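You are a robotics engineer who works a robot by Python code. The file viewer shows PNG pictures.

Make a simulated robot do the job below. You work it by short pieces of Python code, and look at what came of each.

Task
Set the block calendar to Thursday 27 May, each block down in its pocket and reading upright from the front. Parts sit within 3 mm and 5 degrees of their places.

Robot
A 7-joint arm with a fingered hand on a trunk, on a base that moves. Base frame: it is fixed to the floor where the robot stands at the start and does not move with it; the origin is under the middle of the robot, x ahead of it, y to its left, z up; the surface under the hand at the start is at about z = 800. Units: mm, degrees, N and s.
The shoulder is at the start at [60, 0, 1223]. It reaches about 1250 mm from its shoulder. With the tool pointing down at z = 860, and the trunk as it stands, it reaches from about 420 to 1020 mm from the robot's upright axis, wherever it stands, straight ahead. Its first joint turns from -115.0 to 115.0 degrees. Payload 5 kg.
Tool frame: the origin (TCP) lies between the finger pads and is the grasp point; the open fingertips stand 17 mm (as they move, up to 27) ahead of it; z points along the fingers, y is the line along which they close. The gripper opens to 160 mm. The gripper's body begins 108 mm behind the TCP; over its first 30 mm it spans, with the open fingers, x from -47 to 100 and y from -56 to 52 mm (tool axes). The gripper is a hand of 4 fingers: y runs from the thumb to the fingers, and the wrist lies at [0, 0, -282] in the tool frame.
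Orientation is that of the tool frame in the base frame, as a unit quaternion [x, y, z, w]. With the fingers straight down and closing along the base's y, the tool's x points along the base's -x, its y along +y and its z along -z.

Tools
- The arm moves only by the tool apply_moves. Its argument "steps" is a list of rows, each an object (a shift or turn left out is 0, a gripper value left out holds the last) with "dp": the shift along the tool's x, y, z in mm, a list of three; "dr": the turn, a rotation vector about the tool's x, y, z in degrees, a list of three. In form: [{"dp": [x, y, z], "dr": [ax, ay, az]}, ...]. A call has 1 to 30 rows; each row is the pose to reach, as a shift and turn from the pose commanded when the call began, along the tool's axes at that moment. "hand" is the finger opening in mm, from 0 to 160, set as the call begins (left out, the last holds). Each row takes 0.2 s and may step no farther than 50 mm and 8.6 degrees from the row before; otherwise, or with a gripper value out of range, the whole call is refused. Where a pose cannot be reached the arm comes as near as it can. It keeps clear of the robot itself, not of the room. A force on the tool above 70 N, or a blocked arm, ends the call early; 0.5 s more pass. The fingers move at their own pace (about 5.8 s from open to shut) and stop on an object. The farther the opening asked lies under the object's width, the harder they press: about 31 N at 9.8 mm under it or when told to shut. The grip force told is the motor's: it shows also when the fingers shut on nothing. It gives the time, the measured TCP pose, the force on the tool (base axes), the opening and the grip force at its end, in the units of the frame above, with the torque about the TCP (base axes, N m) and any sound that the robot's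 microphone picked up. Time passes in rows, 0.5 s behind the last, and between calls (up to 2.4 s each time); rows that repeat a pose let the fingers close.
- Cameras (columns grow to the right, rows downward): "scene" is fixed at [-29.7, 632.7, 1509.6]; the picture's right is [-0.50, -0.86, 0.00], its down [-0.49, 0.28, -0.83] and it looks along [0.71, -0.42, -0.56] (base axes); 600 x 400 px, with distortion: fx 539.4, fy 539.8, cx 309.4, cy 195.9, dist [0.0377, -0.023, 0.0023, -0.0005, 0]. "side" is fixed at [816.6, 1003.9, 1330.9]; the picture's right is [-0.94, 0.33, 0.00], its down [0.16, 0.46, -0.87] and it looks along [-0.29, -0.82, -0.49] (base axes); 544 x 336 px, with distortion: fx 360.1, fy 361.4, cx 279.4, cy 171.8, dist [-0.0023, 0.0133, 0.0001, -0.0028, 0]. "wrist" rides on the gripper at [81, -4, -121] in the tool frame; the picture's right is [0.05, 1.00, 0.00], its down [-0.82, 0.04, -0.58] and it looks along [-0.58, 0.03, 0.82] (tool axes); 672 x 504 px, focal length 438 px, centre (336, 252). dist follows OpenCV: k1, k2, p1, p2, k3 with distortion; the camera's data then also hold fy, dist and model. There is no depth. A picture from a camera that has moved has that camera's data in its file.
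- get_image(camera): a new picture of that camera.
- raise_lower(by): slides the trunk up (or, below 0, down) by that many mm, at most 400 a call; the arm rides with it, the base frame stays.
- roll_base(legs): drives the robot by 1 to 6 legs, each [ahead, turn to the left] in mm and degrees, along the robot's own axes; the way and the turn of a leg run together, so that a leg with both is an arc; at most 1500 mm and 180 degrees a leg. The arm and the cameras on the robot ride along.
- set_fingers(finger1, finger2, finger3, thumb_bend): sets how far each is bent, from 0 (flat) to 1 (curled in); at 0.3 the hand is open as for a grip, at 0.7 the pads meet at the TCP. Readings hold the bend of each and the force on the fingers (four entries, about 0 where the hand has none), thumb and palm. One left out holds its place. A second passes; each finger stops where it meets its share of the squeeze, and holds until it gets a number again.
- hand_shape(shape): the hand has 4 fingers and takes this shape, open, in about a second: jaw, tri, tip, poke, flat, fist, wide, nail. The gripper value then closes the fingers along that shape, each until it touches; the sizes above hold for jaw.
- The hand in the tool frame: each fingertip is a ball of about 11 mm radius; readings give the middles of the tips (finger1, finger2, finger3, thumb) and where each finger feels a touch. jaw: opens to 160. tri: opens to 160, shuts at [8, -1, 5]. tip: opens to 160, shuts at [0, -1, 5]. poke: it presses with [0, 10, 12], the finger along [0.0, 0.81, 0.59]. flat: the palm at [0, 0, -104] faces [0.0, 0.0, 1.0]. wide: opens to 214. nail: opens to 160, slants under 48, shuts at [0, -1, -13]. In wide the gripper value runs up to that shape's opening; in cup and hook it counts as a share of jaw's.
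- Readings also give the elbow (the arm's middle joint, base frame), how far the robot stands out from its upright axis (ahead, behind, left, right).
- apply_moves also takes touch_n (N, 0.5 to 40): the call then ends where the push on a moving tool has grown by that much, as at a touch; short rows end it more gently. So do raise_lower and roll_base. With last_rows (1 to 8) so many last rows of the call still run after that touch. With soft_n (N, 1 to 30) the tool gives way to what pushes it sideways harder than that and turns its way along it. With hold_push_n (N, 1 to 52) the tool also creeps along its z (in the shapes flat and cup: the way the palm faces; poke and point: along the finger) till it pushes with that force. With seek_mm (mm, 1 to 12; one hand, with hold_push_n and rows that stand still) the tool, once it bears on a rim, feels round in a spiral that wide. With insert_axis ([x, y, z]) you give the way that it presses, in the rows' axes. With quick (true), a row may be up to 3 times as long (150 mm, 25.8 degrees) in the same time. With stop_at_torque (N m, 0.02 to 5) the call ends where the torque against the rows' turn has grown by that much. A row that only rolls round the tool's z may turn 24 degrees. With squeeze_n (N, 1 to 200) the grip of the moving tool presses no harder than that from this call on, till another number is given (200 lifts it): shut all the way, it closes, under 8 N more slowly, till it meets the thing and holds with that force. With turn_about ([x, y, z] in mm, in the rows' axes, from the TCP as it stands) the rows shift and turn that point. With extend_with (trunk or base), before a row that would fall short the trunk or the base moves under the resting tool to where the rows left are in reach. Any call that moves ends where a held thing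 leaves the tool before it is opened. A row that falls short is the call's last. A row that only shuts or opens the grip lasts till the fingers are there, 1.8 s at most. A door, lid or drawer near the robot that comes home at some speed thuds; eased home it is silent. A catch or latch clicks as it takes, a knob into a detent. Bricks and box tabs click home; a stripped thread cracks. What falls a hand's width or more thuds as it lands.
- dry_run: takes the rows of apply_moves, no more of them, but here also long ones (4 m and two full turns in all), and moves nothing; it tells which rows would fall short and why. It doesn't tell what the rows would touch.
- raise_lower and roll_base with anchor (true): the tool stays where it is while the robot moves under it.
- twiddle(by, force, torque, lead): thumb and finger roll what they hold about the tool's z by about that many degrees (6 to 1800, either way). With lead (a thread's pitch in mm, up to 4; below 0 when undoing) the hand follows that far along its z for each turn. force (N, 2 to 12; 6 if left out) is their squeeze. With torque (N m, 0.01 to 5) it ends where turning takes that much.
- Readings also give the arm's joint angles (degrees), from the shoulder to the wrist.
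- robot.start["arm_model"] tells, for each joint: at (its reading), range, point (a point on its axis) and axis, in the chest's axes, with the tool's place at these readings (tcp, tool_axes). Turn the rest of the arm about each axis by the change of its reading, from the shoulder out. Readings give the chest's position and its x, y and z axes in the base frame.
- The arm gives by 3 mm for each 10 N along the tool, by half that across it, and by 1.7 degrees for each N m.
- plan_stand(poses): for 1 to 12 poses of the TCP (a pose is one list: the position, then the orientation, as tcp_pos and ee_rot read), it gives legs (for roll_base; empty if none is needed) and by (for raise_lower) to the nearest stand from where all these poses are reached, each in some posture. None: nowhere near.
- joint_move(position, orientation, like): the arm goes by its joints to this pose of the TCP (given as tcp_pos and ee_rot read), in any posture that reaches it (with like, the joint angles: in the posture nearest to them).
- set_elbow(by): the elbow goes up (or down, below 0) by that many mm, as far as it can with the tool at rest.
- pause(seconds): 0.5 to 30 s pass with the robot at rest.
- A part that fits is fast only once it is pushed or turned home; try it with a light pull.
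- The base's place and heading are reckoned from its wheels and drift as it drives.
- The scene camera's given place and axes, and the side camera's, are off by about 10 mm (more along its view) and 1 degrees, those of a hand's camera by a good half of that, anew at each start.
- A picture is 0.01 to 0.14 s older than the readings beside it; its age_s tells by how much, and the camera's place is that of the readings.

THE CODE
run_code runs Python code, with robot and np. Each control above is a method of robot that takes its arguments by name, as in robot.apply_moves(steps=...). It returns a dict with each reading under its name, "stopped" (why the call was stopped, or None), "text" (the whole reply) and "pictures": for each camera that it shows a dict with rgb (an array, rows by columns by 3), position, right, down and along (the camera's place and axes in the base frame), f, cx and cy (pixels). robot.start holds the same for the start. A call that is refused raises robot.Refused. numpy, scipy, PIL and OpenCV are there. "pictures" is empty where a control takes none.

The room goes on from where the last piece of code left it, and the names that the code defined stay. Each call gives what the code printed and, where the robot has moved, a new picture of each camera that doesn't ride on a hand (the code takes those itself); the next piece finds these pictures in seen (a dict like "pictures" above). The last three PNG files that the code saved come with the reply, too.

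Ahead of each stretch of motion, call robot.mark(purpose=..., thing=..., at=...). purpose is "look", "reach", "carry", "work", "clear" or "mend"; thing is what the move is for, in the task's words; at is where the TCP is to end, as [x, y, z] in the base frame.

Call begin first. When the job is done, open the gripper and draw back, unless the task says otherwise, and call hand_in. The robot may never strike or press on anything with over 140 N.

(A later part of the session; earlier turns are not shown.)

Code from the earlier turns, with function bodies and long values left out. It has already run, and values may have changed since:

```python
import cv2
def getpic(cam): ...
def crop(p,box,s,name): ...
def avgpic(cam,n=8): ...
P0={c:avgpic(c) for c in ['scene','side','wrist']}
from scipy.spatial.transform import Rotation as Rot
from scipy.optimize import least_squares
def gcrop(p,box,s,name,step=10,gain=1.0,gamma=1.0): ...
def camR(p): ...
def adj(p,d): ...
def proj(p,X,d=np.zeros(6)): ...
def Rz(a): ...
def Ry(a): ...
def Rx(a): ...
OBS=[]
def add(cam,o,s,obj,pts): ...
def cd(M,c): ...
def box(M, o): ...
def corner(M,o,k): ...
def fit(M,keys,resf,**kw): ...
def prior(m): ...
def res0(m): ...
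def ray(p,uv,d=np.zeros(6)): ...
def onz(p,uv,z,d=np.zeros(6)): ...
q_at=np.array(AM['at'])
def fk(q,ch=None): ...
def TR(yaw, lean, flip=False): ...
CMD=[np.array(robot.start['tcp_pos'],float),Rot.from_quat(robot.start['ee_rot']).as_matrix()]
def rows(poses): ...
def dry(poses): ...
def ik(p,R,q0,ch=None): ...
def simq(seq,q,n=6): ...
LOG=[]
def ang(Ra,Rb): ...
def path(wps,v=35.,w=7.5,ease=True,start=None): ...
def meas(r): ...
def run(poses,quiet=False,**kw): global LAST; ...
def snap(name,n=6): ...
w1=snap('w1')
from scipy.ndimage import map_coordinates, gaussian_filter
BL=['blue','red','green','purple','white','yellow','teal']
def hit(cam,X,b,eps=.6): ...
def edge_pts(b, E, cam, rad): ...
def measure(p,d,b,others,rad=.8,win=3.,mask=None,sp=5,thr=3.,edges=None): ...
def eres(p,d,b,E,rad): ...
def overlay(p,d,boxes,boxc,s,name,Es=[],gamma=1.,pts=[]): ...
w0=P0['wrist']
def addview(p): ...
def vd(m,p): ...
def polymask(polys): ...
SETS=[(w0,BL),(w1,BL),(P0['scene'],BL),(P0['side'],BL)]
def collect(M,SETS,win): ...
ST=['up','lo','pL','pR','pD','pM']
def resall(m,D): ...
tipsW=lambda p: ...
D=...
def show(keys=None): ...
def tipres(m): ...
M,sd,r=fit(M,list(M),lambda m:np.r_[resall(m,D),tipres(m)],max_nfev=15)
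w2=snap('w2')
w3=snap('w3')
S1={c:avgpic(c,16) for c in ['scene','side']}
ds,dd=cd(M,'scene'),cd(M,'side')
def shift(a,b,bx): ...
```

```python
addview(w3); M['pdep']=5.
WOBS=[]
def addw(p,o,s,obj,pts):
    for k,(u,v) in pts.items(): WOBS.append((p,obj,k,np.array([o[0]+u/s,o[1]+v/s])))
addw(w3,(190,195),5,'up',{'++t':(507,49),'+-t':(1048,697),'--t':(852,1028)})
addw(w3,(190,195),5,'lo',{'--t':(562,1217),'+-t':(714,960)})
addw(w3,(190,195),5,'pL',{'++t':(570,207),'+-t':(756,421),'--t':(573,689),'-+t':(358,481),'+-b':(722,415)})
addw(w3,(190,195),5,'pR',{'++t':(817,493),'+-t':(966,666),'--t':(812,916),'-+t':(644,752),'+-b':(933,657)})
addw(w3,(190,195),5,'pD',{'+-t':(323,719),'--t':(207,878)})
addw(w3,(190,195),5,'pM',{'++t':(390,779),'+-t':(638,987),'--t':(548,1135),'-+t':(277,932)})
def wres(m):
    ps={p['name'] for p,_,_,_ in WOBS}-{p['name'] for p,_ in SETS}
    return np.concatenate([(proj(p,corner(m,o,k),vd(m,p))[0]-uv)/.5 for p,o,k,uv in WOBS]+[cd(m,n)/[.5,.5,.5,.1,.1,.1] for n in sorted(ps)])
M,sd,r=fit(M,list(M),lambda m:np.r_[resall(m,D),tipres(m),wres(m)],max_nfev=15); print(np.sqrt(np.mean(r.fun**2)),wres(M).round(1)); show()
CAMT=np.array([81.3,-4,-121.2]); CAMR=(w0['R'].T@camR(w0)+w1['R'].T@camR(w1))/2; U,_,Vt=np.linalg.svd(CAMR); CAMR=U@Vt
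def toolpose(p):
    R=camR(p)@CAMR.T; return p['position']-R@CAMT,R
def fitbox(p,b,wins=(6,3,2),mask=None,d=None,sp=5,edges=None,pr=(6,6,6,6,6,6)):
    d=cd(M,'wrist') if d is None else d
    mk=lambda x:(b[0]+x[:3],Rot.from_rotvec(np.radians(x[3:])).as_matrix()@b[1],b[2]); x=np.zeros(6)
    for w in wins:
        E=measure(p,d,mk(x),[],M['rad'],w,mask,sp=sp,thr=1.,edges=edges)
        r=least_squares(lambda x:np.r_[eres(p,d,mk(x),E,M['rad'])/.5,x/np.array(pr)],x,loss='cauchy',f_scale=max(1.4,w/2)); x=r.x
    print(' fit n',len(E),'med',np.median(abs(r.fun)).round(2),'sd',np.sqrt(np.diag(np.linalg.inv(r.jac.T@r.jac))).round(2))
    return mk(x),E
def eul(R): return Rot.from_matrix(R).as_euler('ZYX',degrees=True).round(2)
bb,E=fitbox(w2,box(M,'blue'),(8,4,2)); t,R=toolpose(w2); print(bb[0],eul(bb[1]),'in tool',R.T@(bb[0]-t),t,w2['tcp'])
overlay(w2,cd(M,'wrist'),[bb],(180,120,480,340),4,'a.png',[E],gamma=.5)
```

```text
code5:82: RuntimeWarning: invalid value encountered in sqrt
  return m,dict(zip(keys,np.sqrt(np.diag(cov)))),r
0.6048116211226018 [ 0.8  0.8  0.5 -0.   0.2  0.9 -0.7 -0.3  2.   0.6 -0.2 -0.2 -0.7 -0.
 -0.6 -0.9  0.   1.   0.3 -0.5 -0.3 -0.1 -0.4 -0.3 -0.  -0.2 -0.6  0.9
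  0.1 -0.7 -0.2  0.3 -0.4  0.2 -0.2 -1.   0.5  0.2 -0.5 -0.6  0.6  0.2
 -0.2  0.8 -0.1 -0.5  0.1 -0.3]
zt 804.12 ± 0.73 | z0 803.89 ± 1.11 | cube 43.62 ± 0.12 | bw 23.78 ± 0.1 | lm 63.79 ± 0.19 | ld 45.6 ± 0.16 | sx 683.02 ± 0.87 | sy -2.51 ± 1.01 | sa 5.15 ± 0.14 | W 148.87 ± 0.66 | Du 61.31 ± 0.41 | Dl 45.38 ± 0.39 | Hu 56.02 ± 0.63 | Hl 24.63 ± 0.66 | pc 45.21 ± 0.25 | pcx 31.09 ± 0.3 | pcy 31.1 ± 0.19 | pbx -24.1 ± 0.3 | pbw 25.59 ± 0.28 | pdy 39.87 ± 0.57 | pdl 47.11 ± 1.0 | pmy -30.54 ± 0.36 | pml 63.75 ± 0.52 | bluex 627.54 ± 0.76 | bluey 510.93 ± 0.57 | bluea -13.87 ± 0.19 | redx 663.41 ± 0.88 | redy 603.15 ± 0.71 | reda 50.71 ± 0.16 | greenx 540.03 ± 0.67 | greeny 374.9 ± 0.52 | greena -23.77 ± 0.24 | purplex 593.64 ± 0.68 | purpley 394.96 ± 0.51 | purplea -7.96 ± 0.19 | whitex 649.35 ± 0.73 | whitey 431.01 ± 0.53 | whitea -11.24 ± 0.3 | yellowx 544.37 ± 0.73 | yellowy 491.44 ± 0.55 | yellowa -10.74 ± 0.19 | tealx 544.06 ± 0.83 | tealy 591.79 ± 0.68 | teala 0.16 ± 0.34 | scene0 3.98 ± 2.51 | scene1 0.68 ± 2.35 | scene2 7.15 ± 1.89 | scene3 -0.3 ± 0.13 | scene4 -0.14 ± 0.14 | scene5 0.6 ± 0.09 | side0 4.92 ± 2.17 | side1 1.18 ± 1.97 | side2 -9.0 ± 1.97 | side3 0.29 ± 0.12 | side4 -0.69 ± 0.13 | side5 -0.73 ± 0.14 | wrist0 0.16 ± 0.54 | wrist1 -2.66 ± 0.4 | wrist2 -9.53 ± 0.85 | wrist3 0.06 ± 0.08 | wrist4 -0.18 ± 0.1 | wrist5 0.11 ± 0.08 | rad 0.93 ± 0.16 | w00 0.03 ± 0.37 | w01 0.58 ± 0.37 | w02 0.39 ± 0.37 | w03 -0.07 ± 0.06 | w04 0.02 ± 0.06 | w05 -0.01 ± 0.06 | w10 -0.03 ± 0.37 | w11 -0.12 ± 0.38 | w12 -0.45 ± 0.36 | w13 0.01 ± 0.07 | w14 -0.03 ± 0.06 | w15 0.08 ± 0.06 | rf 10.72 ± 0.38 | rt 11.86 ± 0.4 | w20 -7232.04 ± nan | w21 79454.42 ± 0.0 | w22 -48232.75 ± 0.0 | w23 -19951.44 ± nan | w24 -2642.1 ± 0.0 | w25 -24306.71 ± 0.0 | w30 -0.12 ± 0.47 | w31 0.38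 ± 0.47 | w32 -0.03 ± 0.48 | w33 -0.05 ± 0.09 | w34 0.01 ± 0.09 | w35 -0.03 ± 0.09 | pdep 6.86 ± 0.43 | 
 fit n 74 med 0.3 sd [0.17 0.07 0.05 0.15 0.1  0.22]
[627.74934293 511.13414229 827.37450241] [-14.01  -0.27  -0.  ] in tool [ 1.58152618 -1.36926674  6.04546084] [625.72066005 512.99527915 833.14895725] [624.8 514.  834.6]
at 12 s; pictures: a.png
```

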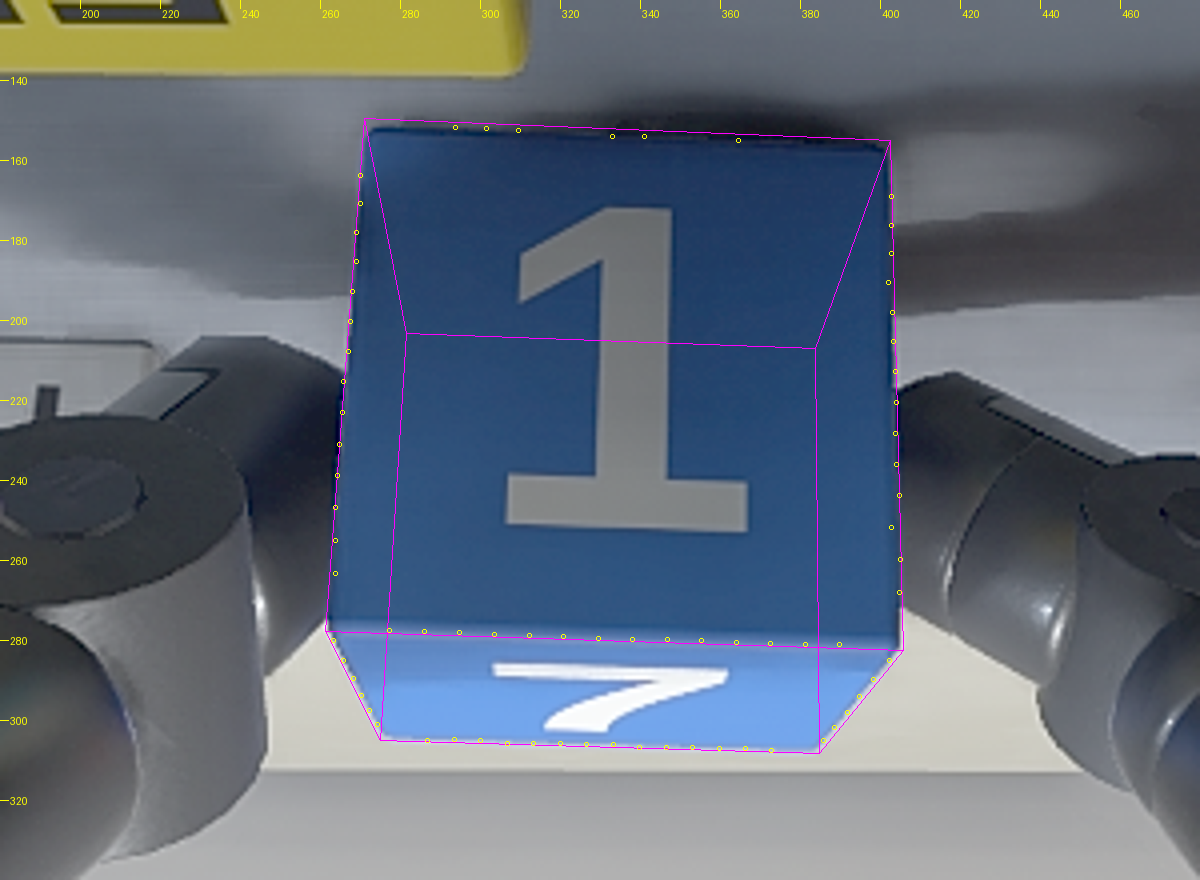

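```python
for i in range(6): M.pop('w2%d'%i)
def vcam(t,R):
    C=R@CAMR; return dict(position=t+R@CAMT,right=C[:,0],down=C[:,1],along=C[:,2],f=437.9,cx=336.,cy=252.)
via=(np.array([675,300,925.]),TR(-24,0,True))
cw,Rw,hw=box(M,'white'); fc=cw+Rw[:,0]*hw[0]
vc=vcam(*via); v=vc['position']-fc
print(proj(vc,fc),np.degrees(np.arcsin(v@Rw[:,0]/np.linalg.norm(v))),np.linalg.norm(v))
ps=path([via]); dry(ps)
TIPS=np.array([[30,123,-13],[0,50,7],[-30,123,-13],[0,-55,5]])
print([round(min((p+TIPS@R.T)[:,2])) for p,R in ps])
cg,Rgo,hg=box(M,'green')
robot.mark(purpose='reach',thing='month bar (MAY)',at=(cg+[5,0,8]).round(1).tolist())
r=run(ps,hand=78)
w4=snap('w4'); addview(w4)
overlay(w4,vd(M,w4),[box(M,o) for o in BL[1:]],(0,0,672,504),2,'a.png')
u=proj(w4,fc,vd(M,w4))[0].astype(int); gcrop(w4,(u[0]-60,u[1]-45,u[0]+60,u[1]+55),9,'b.png',gamma=.6)
```

```text
[[149.09740142 222.02151235]] 23.92854319876381 293.36447262476895
every row is in reach
fingertips at the last pose, as now bent (base frame): [[655.0, 177.0, 938.0], [667.0, 278.0, 919.0], [599.0, 200.0, 940.0], [688.0, 325.0, 921.0]]
[931, 931, 930, 930, 929, 929, 929, 928, 927, 926, 924, 923, 920, 918]
rows 14 stopped None err [ 1.9  0.1 -0.4] [ 0.14  0.09 -0.24]
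time_s: 15.7
tcp_pos: [676.9, 300.1, 924.6]
ee_rot: [0.978, -0.21, -0.001, -0.001]
wrist_force: [-0.1, 0.3, 0.1]
moment: [-0.02, 0.01, 0.02]
grip_width: 77.4
finger_force: 0.1
shape: tip
bend: [0.02, 0.51, 0.02, 0.51]
finger forces: [0.1, 0.1, 0.0, 0.0, 0.1, 0.0]
fingertips: [[29.5, 121.9, -13.4], [0.0, 48.6, 6.4], [-30.0, 124.1, -14.4], [-0.4, -51.0, 4.2]]
joint angles: [-26.4, 44.0, -0.6, 99.5, 1.1, 36.5, 139.3]
elbow: [400.0, 168.7, 1552.3]
joints allow a turn about the tool's z of: [80.0, -360.0]
trunk travel left (down, up): [-578.0, 412.0]
robot x, y, heading: [-3.9, -1.6, 0.1]
stands out: [781.0, 310.0, 392.0, 350.0]
chest position: [-0.6, 0.3, 1221.2]
chest axes: [[1.0, 0.0, -0.0001], [0.0, 1.0, -0.0003], [0.0001, 0.0003, 1.0]]
at 16 s; pictures: scene, side, a.png, b.png
```

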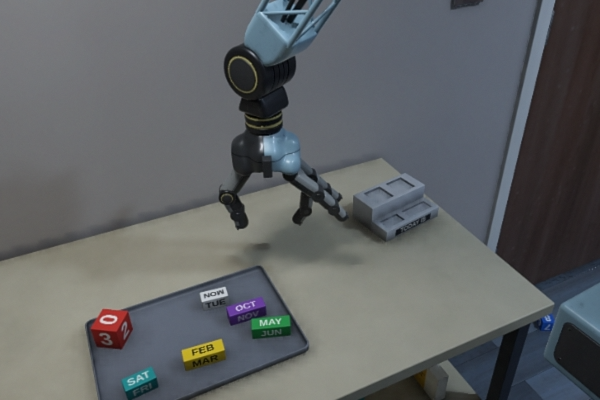

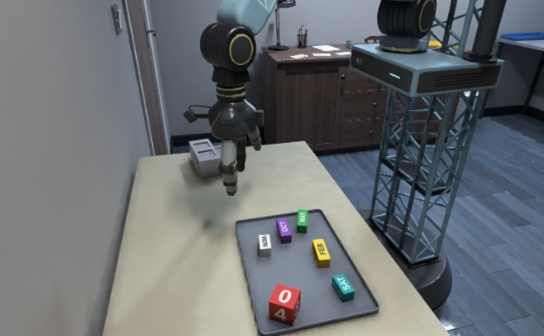

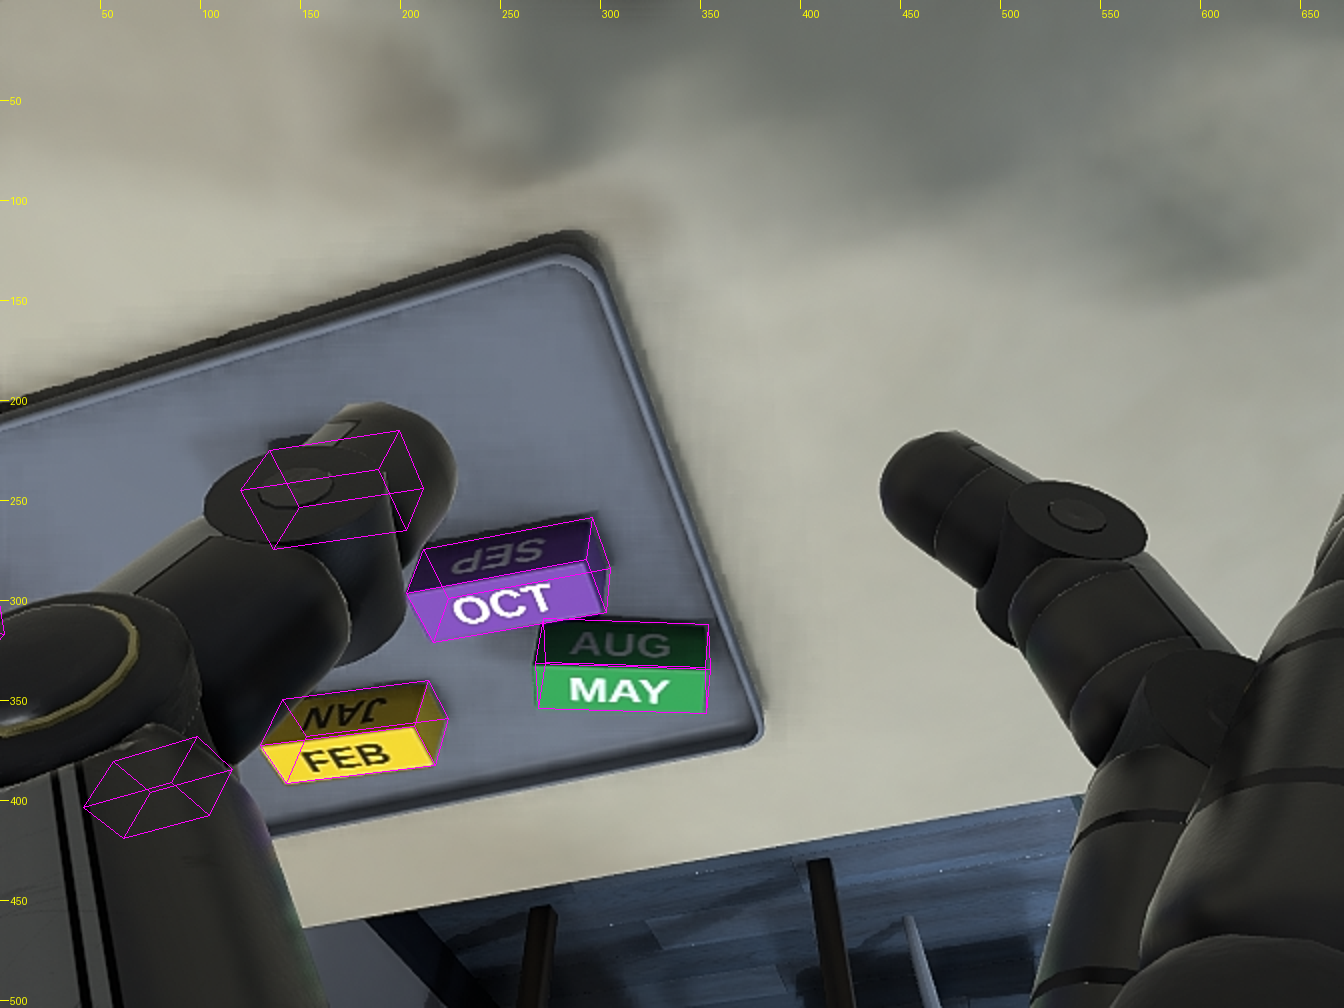

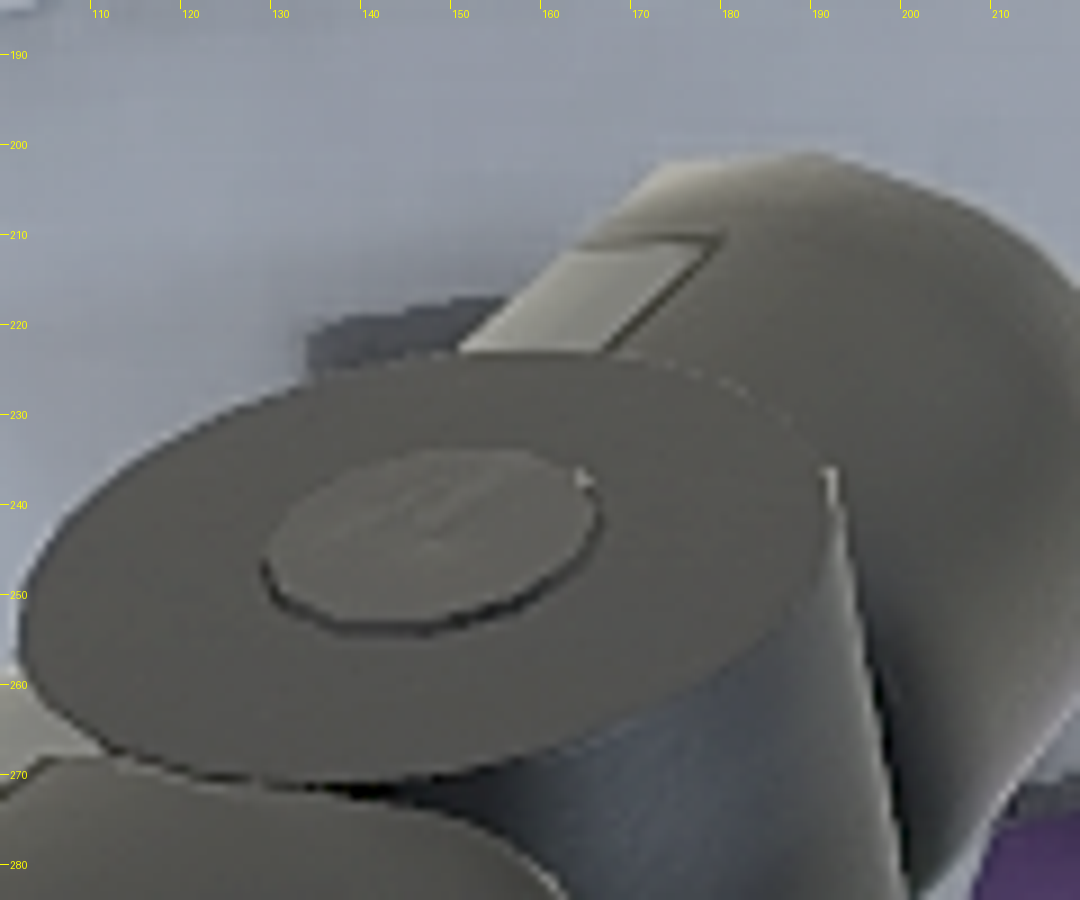

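```python
w4['mask']=polymask([[(0,295),(98,250),(100,225),(150,212),(170,195),(210,195),(235,230),(215,290),(208,325),(170,345),(125,390),(170,504),(0,504)]])
SETS.append((w4,['green','purple','yellow']))
for win in (4,2.5):
    D4=collect(M,SETS[-1:],win)
    M,sd,r=fit(M,list(M),lambda m:np.r_[resall(m,D+D4),tipres(m),wres(m)],max_nfev=10); print(np.sqrt(np.mean(r.fun**2)))
D=D+D4; show()
cw,Rw,hw=box(M,'white'); fc=cw+Rw[:,0]*hw[0]
for t,l in [((650,315,900),0),((645,325,890),0),((640,325,885),2),((650,330,895),3)]:
    vc=vcam(np.array(t,float),TR(-24,l,True)); v=adj(vc,cd(M,'wrist'))[0]-fc
    print(t,l,proj(vc,fc,cd(M,'wrist')).round(),np.degrees(np.arcsin(v@Rw[:,0]/np.linalg.norm(v))).round(1),np.linalg.norm(v).round())
for z in (809,811,813):
    print(z,onz(w0,(280+238/9,400/9),z,vd(M,w0)).round(1),onz(w4,(362,305),z,vd(M,w4)).round(1),onz(P0['side'],(228+1000/12,200+117/12),z,cd(M,'side')).round(1))
gcrop(w4,(250,240,400,390),7,'a.png',gamma=.8)
```

```text
0.6814241382890669
0.602632613571501
zt 804.29 ± 0.58 | z0 804.06 ± 1.04 | cube 43.61 ± 0.12 | bw 23.75 ± 0.1 | lm 63.62 ± 0.18 | ld 45.59 ± 0.16 | sx 683.06 ± 0.73 | sy -2.37 ± 0.96 | sa 5.17 ± 0.14 | W 149.02 ± 0.64 | Du 61.37 ± 0.41 | Dl 45.41 ± 0.39 | Hu 56.08 ± 0.63 | Hl 24.64 ± 0.66 | pc 45.26 ± 0.25 | pcx 31.12 ± 0.3 | pcy 31.13 ± 0.19 | pbx -24.11 ± 0.3 | pbw 25.62 ± 0.28 | pdy 39.92 ± 0.57 | pdl 47.16 ± 1.0 | pmy -30.57 ± 0.36 | pml 63.82 ± 0.52 | bluex 627.14 ± 0.47 | bluey 511.44 ± 0.42 | bluea -13.83 ± 0.19 | redx 663.0 ± 0.6 | redy 603.73 ± 0.57 | reda 50.76 ± 0.16 | greenx 539.74 ± 0.41 | greeny 375.45 ± 0.33 | greena -23.66 ± 0.21 | purplex 593.33 ± 0.38 | purpley 395.48 ± 0.32 | purplea -8.19 ± 0.17 | whitex 649.02 ± 0.42 | whitey 431.54 ± 0.35 | whitea -11.2 ± 0.3 | yellowx 543.92 ± 0.47 |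 yellowy 491.82 ± 0.41 | yellowa -10.72 ± 0.18 | tealx 543.58 ± 0.58 | tealy 592.32 ± 0.55 | teala 0.2 ± 0.34 | scene0 3.75 ± 2.33 | scene1 1.35 ± 2.3 | scene2 6.2 ± 1.78 | scene3 -0.27 ± 0.13 | scene4 -0.14 ± 0.13 | scene5 0.58 ± 0.09 | side0 5.94 ± 1.97 | side1 1.06 ± 1.91 | side2 -9.9 ± 1.86 | side3 0.29 ± 0.12 | side4 -0.73 ± 0.12 | side5 -0.74 ± 0.13 | wrist0 0.25 ± 0.45 | wrist1 -2.64 ± 0.38 | wrist2 -10.09 ± 0.67 | wrist3 0.07 ± 0.07 | wrist4 -0.13 ± 0.09 | wrist5 0.13 ± 0.07 | rad 0.86 ± 0.16 | w00 0.06 ± 0.36 | w01 0.52 ± 0.35 | w02 0.5 ± 0.36 | w03 -0.07 ± 0.06 | w04 0.01 ± 0.06 | w05 -0.03 ± 0.05 | w10 0.04 ± 0.36 | w11 -0.13 ± 0.35 | w12 -0.47 ± 0.34 | w13 -0.01 ± 0.06 | w14 -0.02 ± 0.06 | w15 0.07 ± 0.06 | rf 10.45 ± 0.33 | rt 11.93 ± 0.37 | w30 -0.23 ± 0.46 | w31 0.33 ± 0.46 | w32 -0.02 ± 0.48 | w33 -0.04 ± 0.09 | w34 -0.01 ± 0.09 | w35 -0.03 ± 0.09 | pdep 6.84 ± 0.43 | w40 0.15 ± 0.37 | w41 0.05 ± 0.36 | w42 -0.2 ± 0.37 | w43 0.02 ± 0.06 | w44 0.04 ± 0.07 | w45 0.04 ± 0.06 | 
(650, 315, 900) 0 [[137. 209.]] 21.9 268.0
(645, 325, 890) 0 [[141. 205.]] 21.5 253.0
(640, 325, 885) 2 [[131. 197.]] 21.9 247.0
(650, 330, 895) 3 [[157. 197.]] 23.9 255.0
809 [514.4 335.1 809. ] [546.9 331.  809. ] [496.6 329.3 809. ]
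811 [514.  335.2 811. ] [548.7 330.5 811. ] [497.8 331.9 811. ]
813 [513.7 335.3 813. ] [550.4 330.  813. ] [499.  334.5 813. ]
at 16 s; pictures: a.png
```

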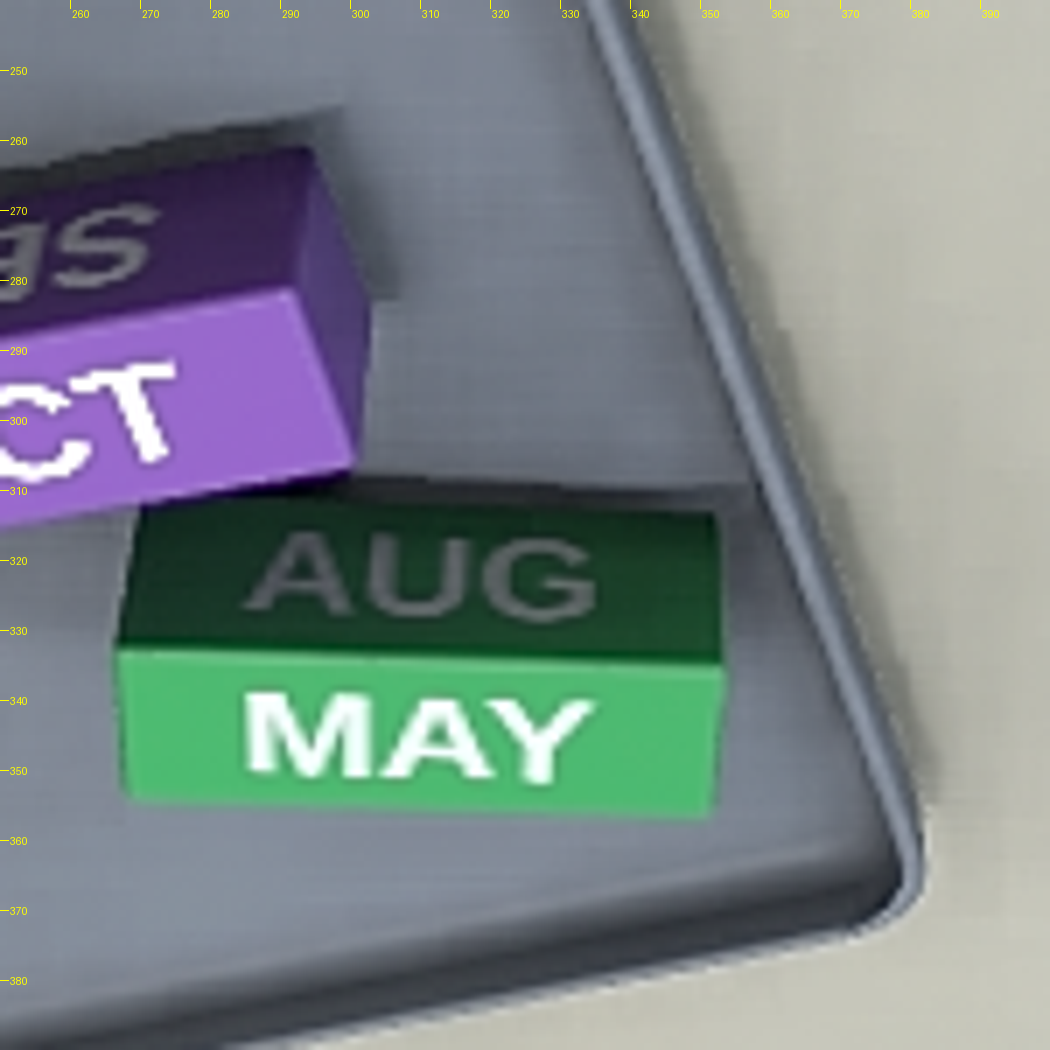

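```python
via=(np.array([632,330,888.]),TR(-23.7,9,True))
print(proj(vcam(*via),fc,cd(M,'wrist')).round())
r=run(path([via]),quiet=True)
w5=snap('w5'); addview(w5)
overlay(w5,vd(M,w5),[box(M,o) for o in BL[1:]],(0,0,672,504),2,'a.png')
u=proj(w5,fc,vd(M,w5))[0].astype(int); gcrop(w5,(u[0]-70,u[1]-45,u[0]+70,u[1]+65),8,'b.png',gamma=.6)
```

```text
[[127. 159.]]
rows 4 stopped None err [ 3.   0.2 -0.3] [-0.03 -0.09 -0.02]
at 17 s; pictures: scene, side, a.png, b.png
```

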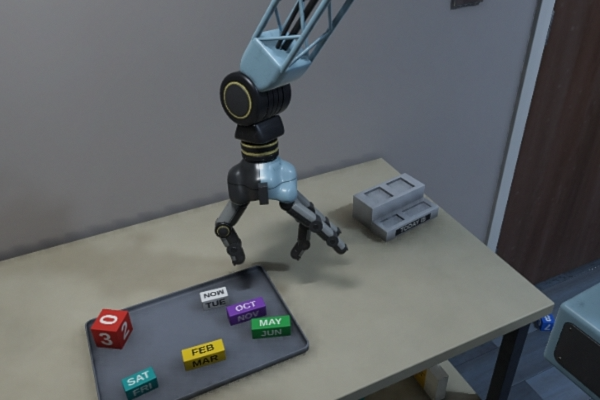

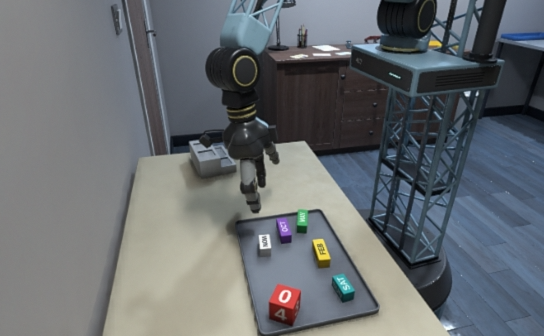

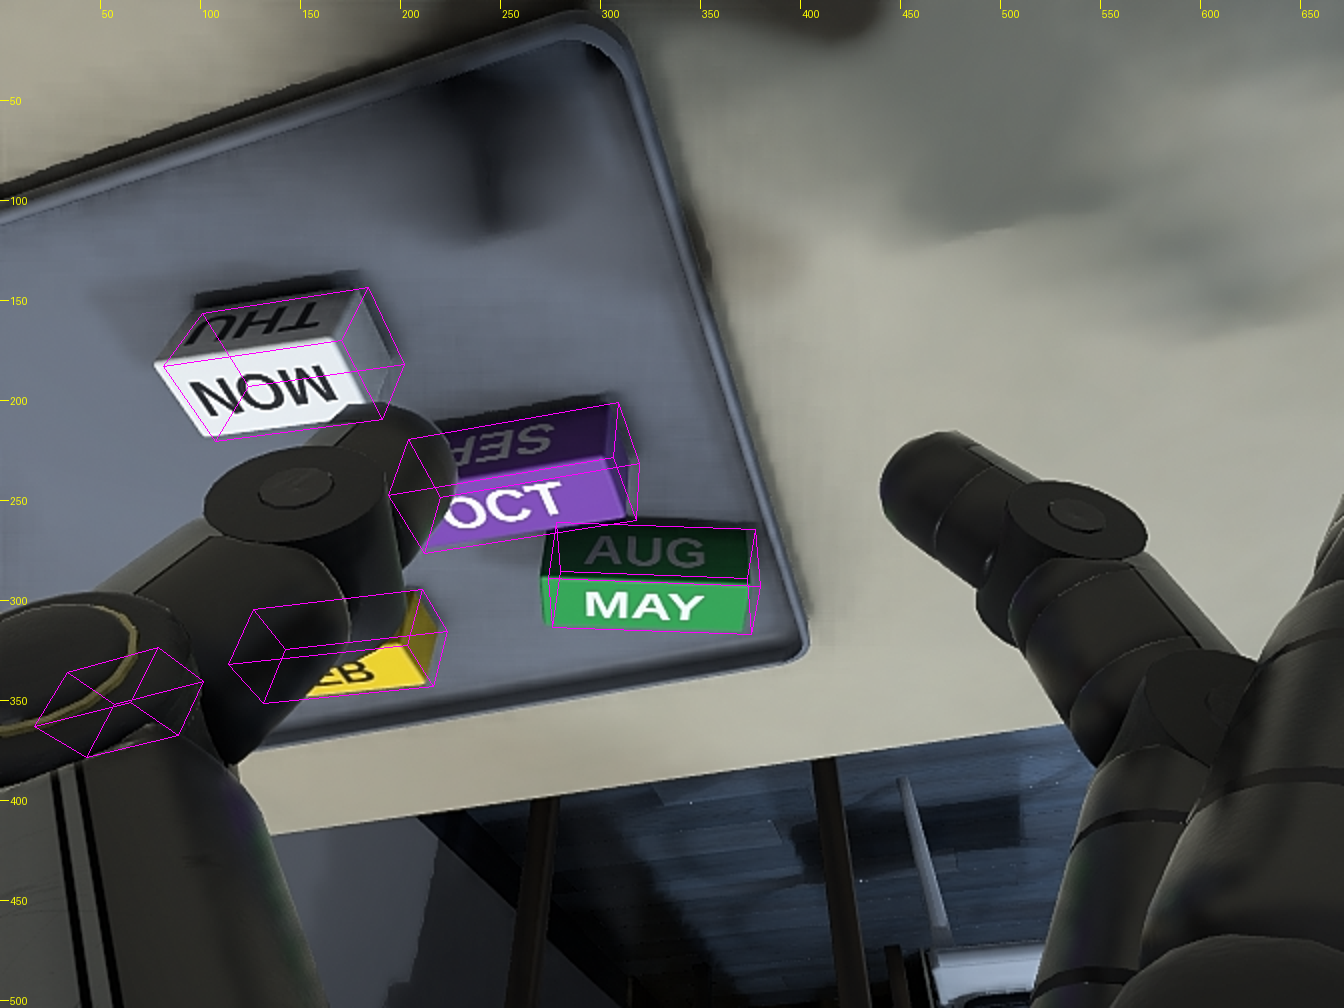

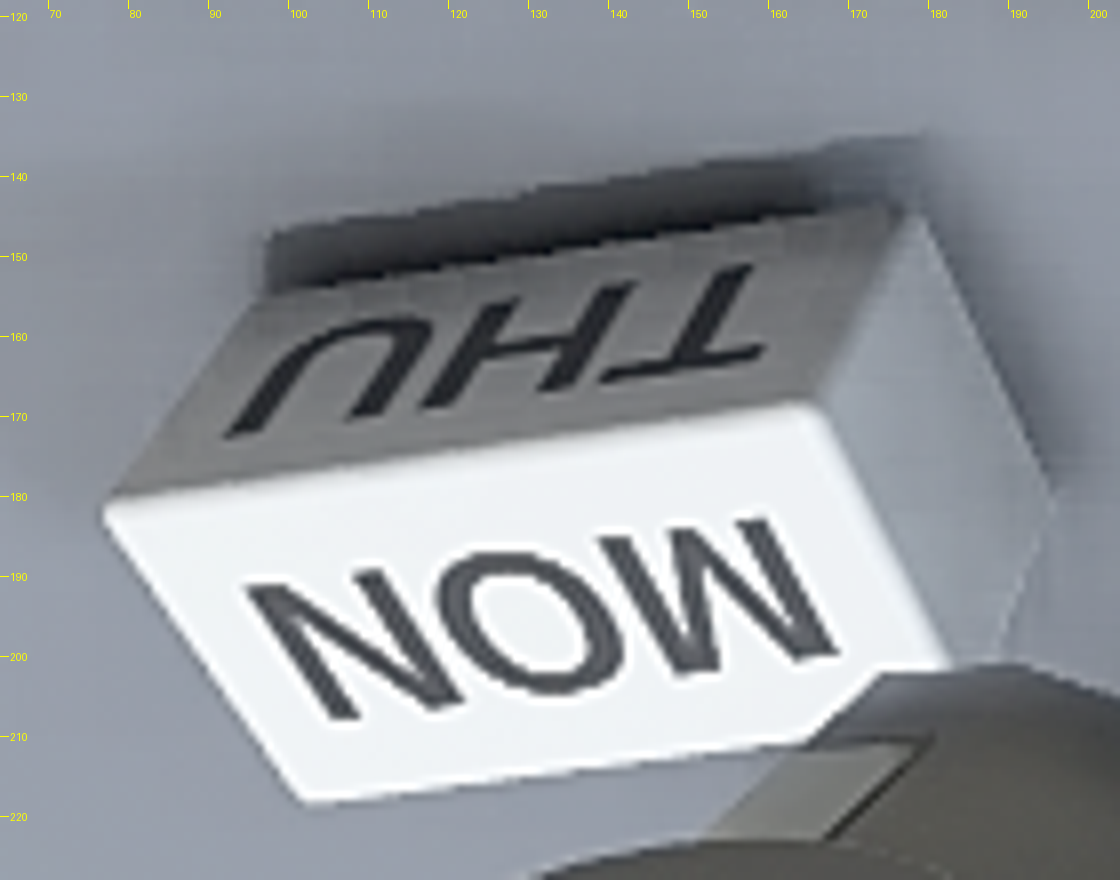

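```python
w5b=snap('w5b')
w5['mask']=w5b['mask']=w4['mask']
def locate(p,objs,wins=(8,4,2.5)):
    x=np.zeros(6); d0=cd(M,'wrist')
    for w in wins:
        Es=[(o,measure(p,d0+x,box(M,o),[box(M,k) for k in objs if k!=o],M['rad'],w,p.get('mask'))) for o in objs]
        def f(x):
            c,R=adj(p,x); q=dict(position=c,right=R[:,0],down=R[:,1],along=R[:,2])
            return np.r_[np.concatenate([eres(p,d0+x,box(M,o),E,M['rad'])/.5 for o,E in Es if len(E)]),x/[3,3,3,.2,.2,.2]]
        x=least_squares(f,x,loss='cauchy',f_scale=max(1.4,w/2)).x
    c,R=adj(p,x); return toolpose(dict(position=c,right=R[:,0],down=R[:,1],along=R[:,2])),x
rv=lambda A,B:Rot.from_matrix(A@B.T).as_rotvec(degrees=True).round(2)
w2['mask']=polymask([[(0,280),(140,230),(230,200),(255,140),(420,140),(430,205),(520,230),(620,320),(650,150),(672,150),(672,504),(0,504)]])
for p,objs in [(w1,['blue','red','purple','white']),(w2,['yellow','purple','teal']),(w4,['green','purple','yellow']),(w5,['green','purple','white']),(w5b,['green','purple','white'])]:
    (t,R),x=locate(p,objs); t2,R2=toolpose(p); c,Rc=p['cmd']
    print(p['name'],'seen-cmd',(t-c).round(1),rv(R,Rc),'| cam-cmd',(t2-c).round(1),rv(R2,Rc),'| read-cmd',(p['tcp']-c).round(1),rv(p['R'],Rc))
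for c,Rc,r_ in LOG:
    t,R,_=fk(np.array(r_['joint angles']),np.zeros(3)); A=np.array(r_['chest axes']).T; t=A@t+np.array(r_['chest position'])
    print('fk-cmd',(t-c).round(1),'read-cmd',(np.array(r_['tcp_pos'])-c).round(1))
print([getpic('wrist')['position'].tolist() for i in range(4)])
```

```text
w1 seen-cmd [ 1.2 -0.2  0.2] [ 0.34 -0.06 -0.19] | cam-cmd [ 1.5 -0.2 -0.1] [ 0.24 -0.17 -0.17] | read-cmd [ 0.5 -1.7 -0.3] [ 0.28 -0.23 -0.15]
w2 seen-cmd [ 2.1  0.7 -1.5] [-0.61  0.68 -0.58] | cam-cmd [ 1.6 -0.1  0.5] [ 0.38 -0.51  0.2 ] | read-cmd [0.7 0.9 1.9] [ 0.35 -0.53  0.18]
w4 seen-cmd [2.3 0.4 1.7] [ 0.01 -0.11 -0.15] | cam-cmd [2.1 0.7 0.7] [ 0.15  0.03 -0.19] | read-cmd [ 1.9  0.1 -0.4] [ 0.14  0.09 -0.24]
w5 seen-cmd [1.7 1.1 0.3] [-0.61  0.1   0.41] | cam-cmd [ 2.6  2.1 -0.1] [-0.05 -0.05 -0.14] | read-cmd [ 3.   0.2 -0.3] [-0.03 -0.09 -0.02]
w5b seen-cmd [1.7 1.  0.3] [-0.57  0.09  0.4 ] | cam-cmd [ 2.6  2.1 -0.1] [-0.05 -0.05 -0.14] | read-cmd [ 3.   0.2 -0.3] [-0.03 -0.09 -0.02]
fk-cmd [0.4 0.2 1.2] read-cmd [ 0.5 -1.7 -0.3]
fk-cmd [ 1.6 -1.1  1.2] read-cmd [-0.4 -1.3 -0.1]
fk-cmd [ 0.5 -0.   2. ] read-cmd [0.7 0.9 1.9]
fk-cmd [ 1.4  0.5 -1.3] read-cmd [0. 0. 0.]
fk-cmd [ 1.   1.6 -1.2] read-cmd [ 1.9  0.1 -0.4]
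fk-cmd [ 0.4  0.7 -0.7] read-cmd [ 3.   0.2 -0.3]
[[726.9, 295.7, 995.0], [726.9, 295.7, 995.0], [726.9, 295.7, 995.0], [726.9, 295.7, 995.0]]
at 17 s; pictures: none, as the robot has not moved
```

```python
BIAS=np.array([1.7,.7,0.]); CMD[0]=CMD[0]+BIAS; CMD[1]=Rot.from_rotvec(np.radians([.05,0,-.15])).as_matrix()@CMD[1]
def smooth(p,bias=np.zeros(3),wc=2.):
    if 'pos0' not in p: p['pos0']=p['position'].copy()
    p['position']=p['pos0']; t,R=toolpose(p)
    p['position']=p['pos0']+((t+p['tcp']+wc*(p['cmd'][0]+bias))/(2+wc)-t)
w0['cmd']=(fk(q_at)[0],w0['R']); smooth(w0,wc=1); smooth(w1,np.array([.7,-.5,.4])); smooth(w3,BIAS); smooth(w4,BIAS); smooth(w5,BIAS)
SETS.append((w5,['green','purple','white']))
_,x=locate(w5,['green','purple','white'])
for i in range(6): M['w5%d'%i]=x[i]
def resall(m,D):
    r=[eres(p,vd(m,p),box(m,o),E,m['rad'])/.5 for p,o,E in D]
    r+=[(proj(P0[c],corner(m,o,k),cd(m,c))[0]-uv)/.4 for c,o,k,uv in OBS if o in ST]
    r=np.concatenate(r); r=np.sign(r)*np.sqrt(2*np.log1p(r*r/2))
    return np.r_[r,prior(m),np.concatenate([cd(m,p['name'])/[.7,.7,.7,.1,.1,.1] for p,_ in SETS if p['name'][0]=='w']),(m['rad']-.8)/.3]
for win in (3,2.5):
    D=collect(M,SETS,win)
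    M,sd,r=fit(M,list(M),lambda m:np.r_[resall(m,D),tipres(m),wres(m)],max_nfev=10); print(np.sqrt(np.mean(r.fun**2)))
show()
for p,o,E in D:
    if p['name'][0]=='w': print(p['name'],o,len(E),np.median(abs(eres(p,vd(M,p),box(M,o),E,M['rad']))).round(2),end='; ')
overlay(w5,vd(M,w5),[box(M,o) for o in BL[1:]],(60,120,420,360),3.7,'a.png',[E for p,o,E in D if p is w5])
```

```text
0.6145481025768345
0.6067752835825195
zt 803.77 ± 0.69 | z0 803.23 ± 1.09 | cube 43.54 ± 0.13 | bw 23.66 ± 0.1 | lm 63.5 ± 0.18 | ld 45.64 ± 0.16 | sx 683.07 ± 0.77 | sy -2.45 ± 1.01 | sa 5.2 ± 0.15 | W 148.97 ± 0.66 | Du 61.29 ± 0.41 | Dl 45.36 ± 0.39 | Hu 56.06 ± 0.63 | Hl 24.61 ± 0.66 | pc 45.25 ± 0.25 | pcx 31.05 ± 0.3 | pcy 31.13 ± 0.19 | pbx -24.1 ± 0.3 | pbw 25.6 ± 0.28 | pdy 39.93 ± 0.57 | pdl 47.13 ± 1.0 | pmy -30.53 ± 0.36 | pml 63.81 ± 0.52 | bluex 627.15 ± 0.51 | bluey 511.13 ± 0.52 | bluea -13.89 ± 0.19 | redx 662.99 ± 0.66 | redy 603.31 ± 0.7 | reda 50.74 ± 0.16 | greenx 539.91 ± 0.43 | greeny 375.41 ± 0.41 | greena -23.64 ± 0.19 | purplex 593.39 ± 0.4 | purpley 395.38 ± 0.39 | purplea -8.43 ± 0.16 | whitex 648.99 ± 0.44 | whitey 431.38 ± 0.43 | whitea -11.59 ± 0.19 | yellowx 544.1 ± 0.49 | yellowy 491.53 ± 0.51 | yellowa -10.71 ± 0.18 | tealx 543.75 ± 0.62 | tealy 591.99 ± 0.69 | teala 0.2 ± 0.34 | scene0 3.25 ± 2.38 | scene1 1.46 ± 2.33 | scene2 7.58 ± 2.01 | scene3 -0.3 ± 0.13 | scene4 -0.11 ± 0.14 | scene5 0.57 ± 0.09 | side0 6.27 ± 2.07 | side1 1.22 ± 1.95 | side2 -8.47 ± 2.12 | side3 0.26 ± 0.12 | side4 -0.76 ± 0.13 | side5 -0.71 ± 0.14 | wrist0 0.08 ± 0.47 | wrist1 -2.77 ± 0.39 | wrist2 -9.0 ± 0.65 | wrist3 0.12 ± 0.07 | wrist4 -0.04 ± 0.1 | wrist5 0.13 ± 0.08 | rad 0.83 ± 0.15 | w00 -0.17 ± 0.55 | w01 0.68 ± 0.54 | w02 1.01 ± 0.57 | w03 -0.01 ± 0.07 | w04 -0.04 ± 0.07 | w05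 -0.01 ± 0.06 | w10 0.49 ± 0.57 | w11 -0.64 ± 0.5 | w12 -0.45 ± 0.54 | w13 -0.06 ± 0.07 | w14 -0.09 ± 0.07 | w15 0.09 ± 0.06 | rf 10.64 ± 0.34 | rt 12.22 ± 0.37 | w30 -0.12 ± 0.46 | w31 0.19 ± 0.47 | w32 0.03 ± 0.48 | w33 -0.01 ± 0.09 | w34 -0.0 ± 0.09 | w35 -0.02 ± 0.09 | pdep 6.8 ± 0.43 | w40 0.03 ± 0.51 | w41 0.24 ± 0.51 | w42 -0.94 ± 0.53 | w43 0.01 ± 0.08 | w44 -0.04 ± 0.08 | w45 0.05 ± 0.07 | w50 0.33 ± 0.5 | w51 0.49 ± 0.49 | w52 0.16 ± 0.48 | w53 -0.0 ± 0.08 | w54 0.21 ± 0.08 | w55 -0.03 ± 0.07 | 
w0 blue 56 0.12; w0 red 35 0.24; w0 green 47 0.15; w0 purple 40 0.32; w0 white 38 0.13; w0 yellow 58 0.26; w0 teal 48 0.13; w1 blue 86 0.26; w1 red 114 0.23; w1 green 25 0.17; w1 purple 82 0.27; w1 white 72 0.36; w1 yellow 20 0.24; w4 green 43 0.13; w4 purple 50 0.11; w4 yellow 45 0.13; w5 green 48 0.12; w5 purple 45 0.17; w5 white 70 0.24;
at 17 s; pictures: a.png
```

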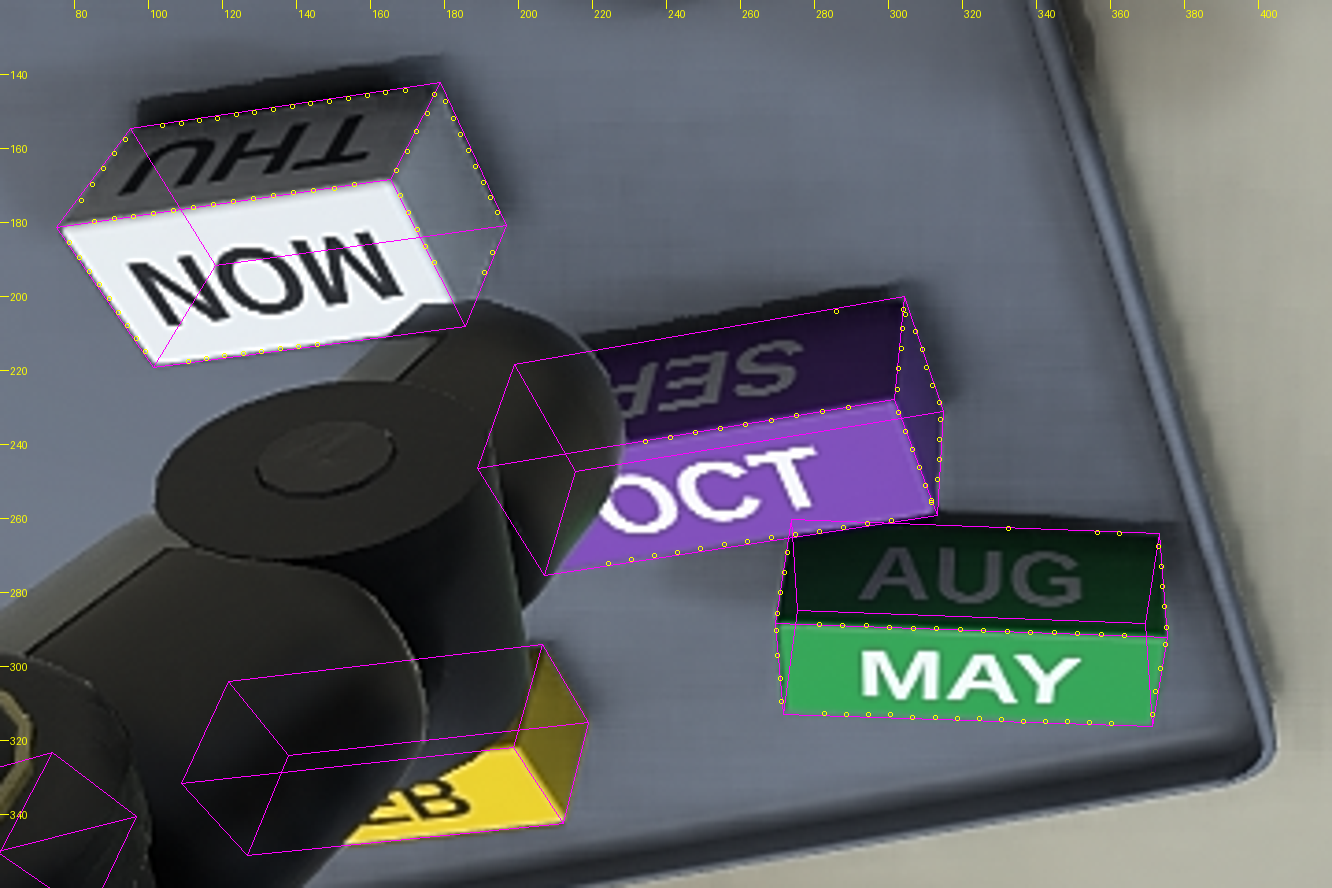

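```python
def edge1(p,a,b):
    if 'sm' not in p: p['sm']=gaussian_filter((p['rgb']/255.)**1.5*255,(.6,.6,0))
    a,b=np.array(a,float),np.array(b,float); s=np.linspace(0,1,200); G=a+s[:,None]*(b-a)-.5
    pr=np.stack([map_coordinates(p['sm'][...,k],[G[:,1],G[:,0]],order=1) for k in range(3)],1)
    g=np.linalg.norm(gaussian_filter(np.gradient(pr,axis=0),(4,0)),axis=1); return a+s[g.argmax()]*(b-a)
e5=[edge1(w5,(u,v-10),(u,v+10)) for u,v in [(200,364),(280,350),(370,335)]]
e4=[edge1(w4,(u,v-10),(u,v+10)) for u,v in [(200,406),(280,391),(350,377)]]
e0=[edge1(w0,(u,v-8),(u,v+8)) for u,v in [(420,9),(500,21),(580,33)]]
nx=Rz(-4.7)[:,0]
for z in (810,812,814):
    print(z,[[round(onz(p,e,z,vd(M,p))@nx,1) for e in es] for p,es in ((w0,e0),(w4,e4),(w5,e5))])
gcrop(w5,(340,270,420,350),12,'a.png',gamma=.7)
```

```text
810 [[np.float64(446.9), np.float64(446.8), np.float64(442.9)], [np.float64(442.6), np.float64(441.3), np.float64(442.8)], [np.float64(440.2), np.float64(440.4), np.float64(440.9)]]
812 [[np.float64(446.7), np.float64(446.6), np.float64(442.7)], [np.float64(445.0), np.float64(443.7), np.float64(445.2)], [np.float64(443.0), np.float64(443.2), np.float64(443.7)]]
814 [[np.float64(446.5), np.float64(446.4), np.float64(442.6)], [np.float64(447.4), np.float64(446.2), np.float64(447.6)], [np.float64(445.8), np.float64(446.0), np.float64(446.5)]]
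at 17 s; pictures: a.png
```

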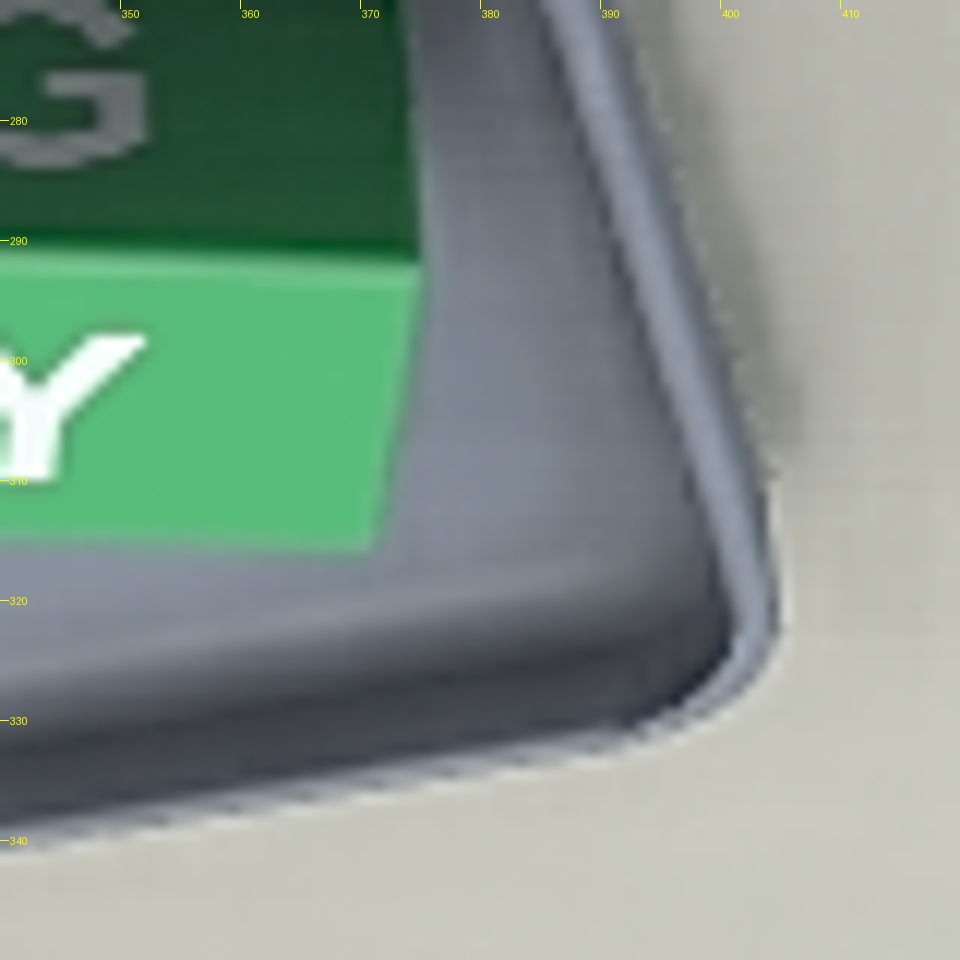

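```python
def pinch(pt,Rn,w):
    R=Rn@Rx(-np.degrees(np.arctan(2.1/(w+23)))); return np.array(pt,float)-R@np.array([0,-1.5,5.4]),R
cg,Rgo,hg=box(M,'green'); f_,u_=Rgo[:,0],Rgo[:,1]
Rn=TR(M['greena'],27,True)
def gp(u,z,f=2.): q=cg+f_*f+u_*u; q[2]=z; return pinch(q,Rn,64)
ps=path([gp(0,858,10),gp(0,836)],v=30,ease=True)+[gp(0,829),gp(0,825.3),gp(2,825.2),gp(9,825.2),gp(15,825.2),gp(16.7,825),gp(14.5,823),gp(13.7,820.3)]
robot.mark(purpose='reach',thing='month bar (MAY)',at=ps[-1][0].round(1).tolist())
r=run(ps,hand=72)
w6=snap('w6'); smooth(w6)
bg=(cg+12.5*u_,Rgo,hg)
overlay(w6,cd(M,'wrist'),[bg]+[box(M,o) for o in ['purple','yellow']],(0,0,672,504),2,'a.png',gamma=.7)
```

```text
rows 14 stopped None err [ 2.4 -1.5  1.4] [-0.38 -0.04  0.15]
time_s: 20.1
tcp_pos: [551.3, 383.4, 826.5]
ee_rot: [0.953, -0.196, -0.23, -0.033]
wrist_force: [-1.2, -2.2, 6.7]
moment: [-0.31, 0.16, 0.03]
grip_width: 72.7
finger_force: 0.1
shape: tip
bend: [0.01, 0.52, 0.02, 0.52]
finger forces: [0.1, 7.1, 0.2, 0.1, 0.1, 0.1]
fingertips: [[30.2, 125.5, -14.7], [0.6, 46.8, 5.4], [-30.7, 122.8, -13.0], [-0.5, -48.3, 3.6]]
touch: [-, [1.3, 47.0, 16.1], -, -]
joint angles: [-19.3, 57.6, 13.7, 94.8, 11.3, 47.4, 132.7]
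elbow: [475.5, 156.7, 1455.9]
joints allow a turn about the tool's z of: [70.0, -360.0]
trunk travel left (down, up): [-578.0, 412.0]
robot x, y, heading: [-3.9, -1.6, 0.1]
stands out: [732.0, 310.0, 466.0, 350.0]
chest position: [-0.1, 0.2, 1222.5]
chest axes: [[1.0, 0.0, 0.0002], [0.0, 1.0, 0.0], [-0.0002, 0.0, 1.0]]
at 20 s; pictures: scene, side, a.png
```

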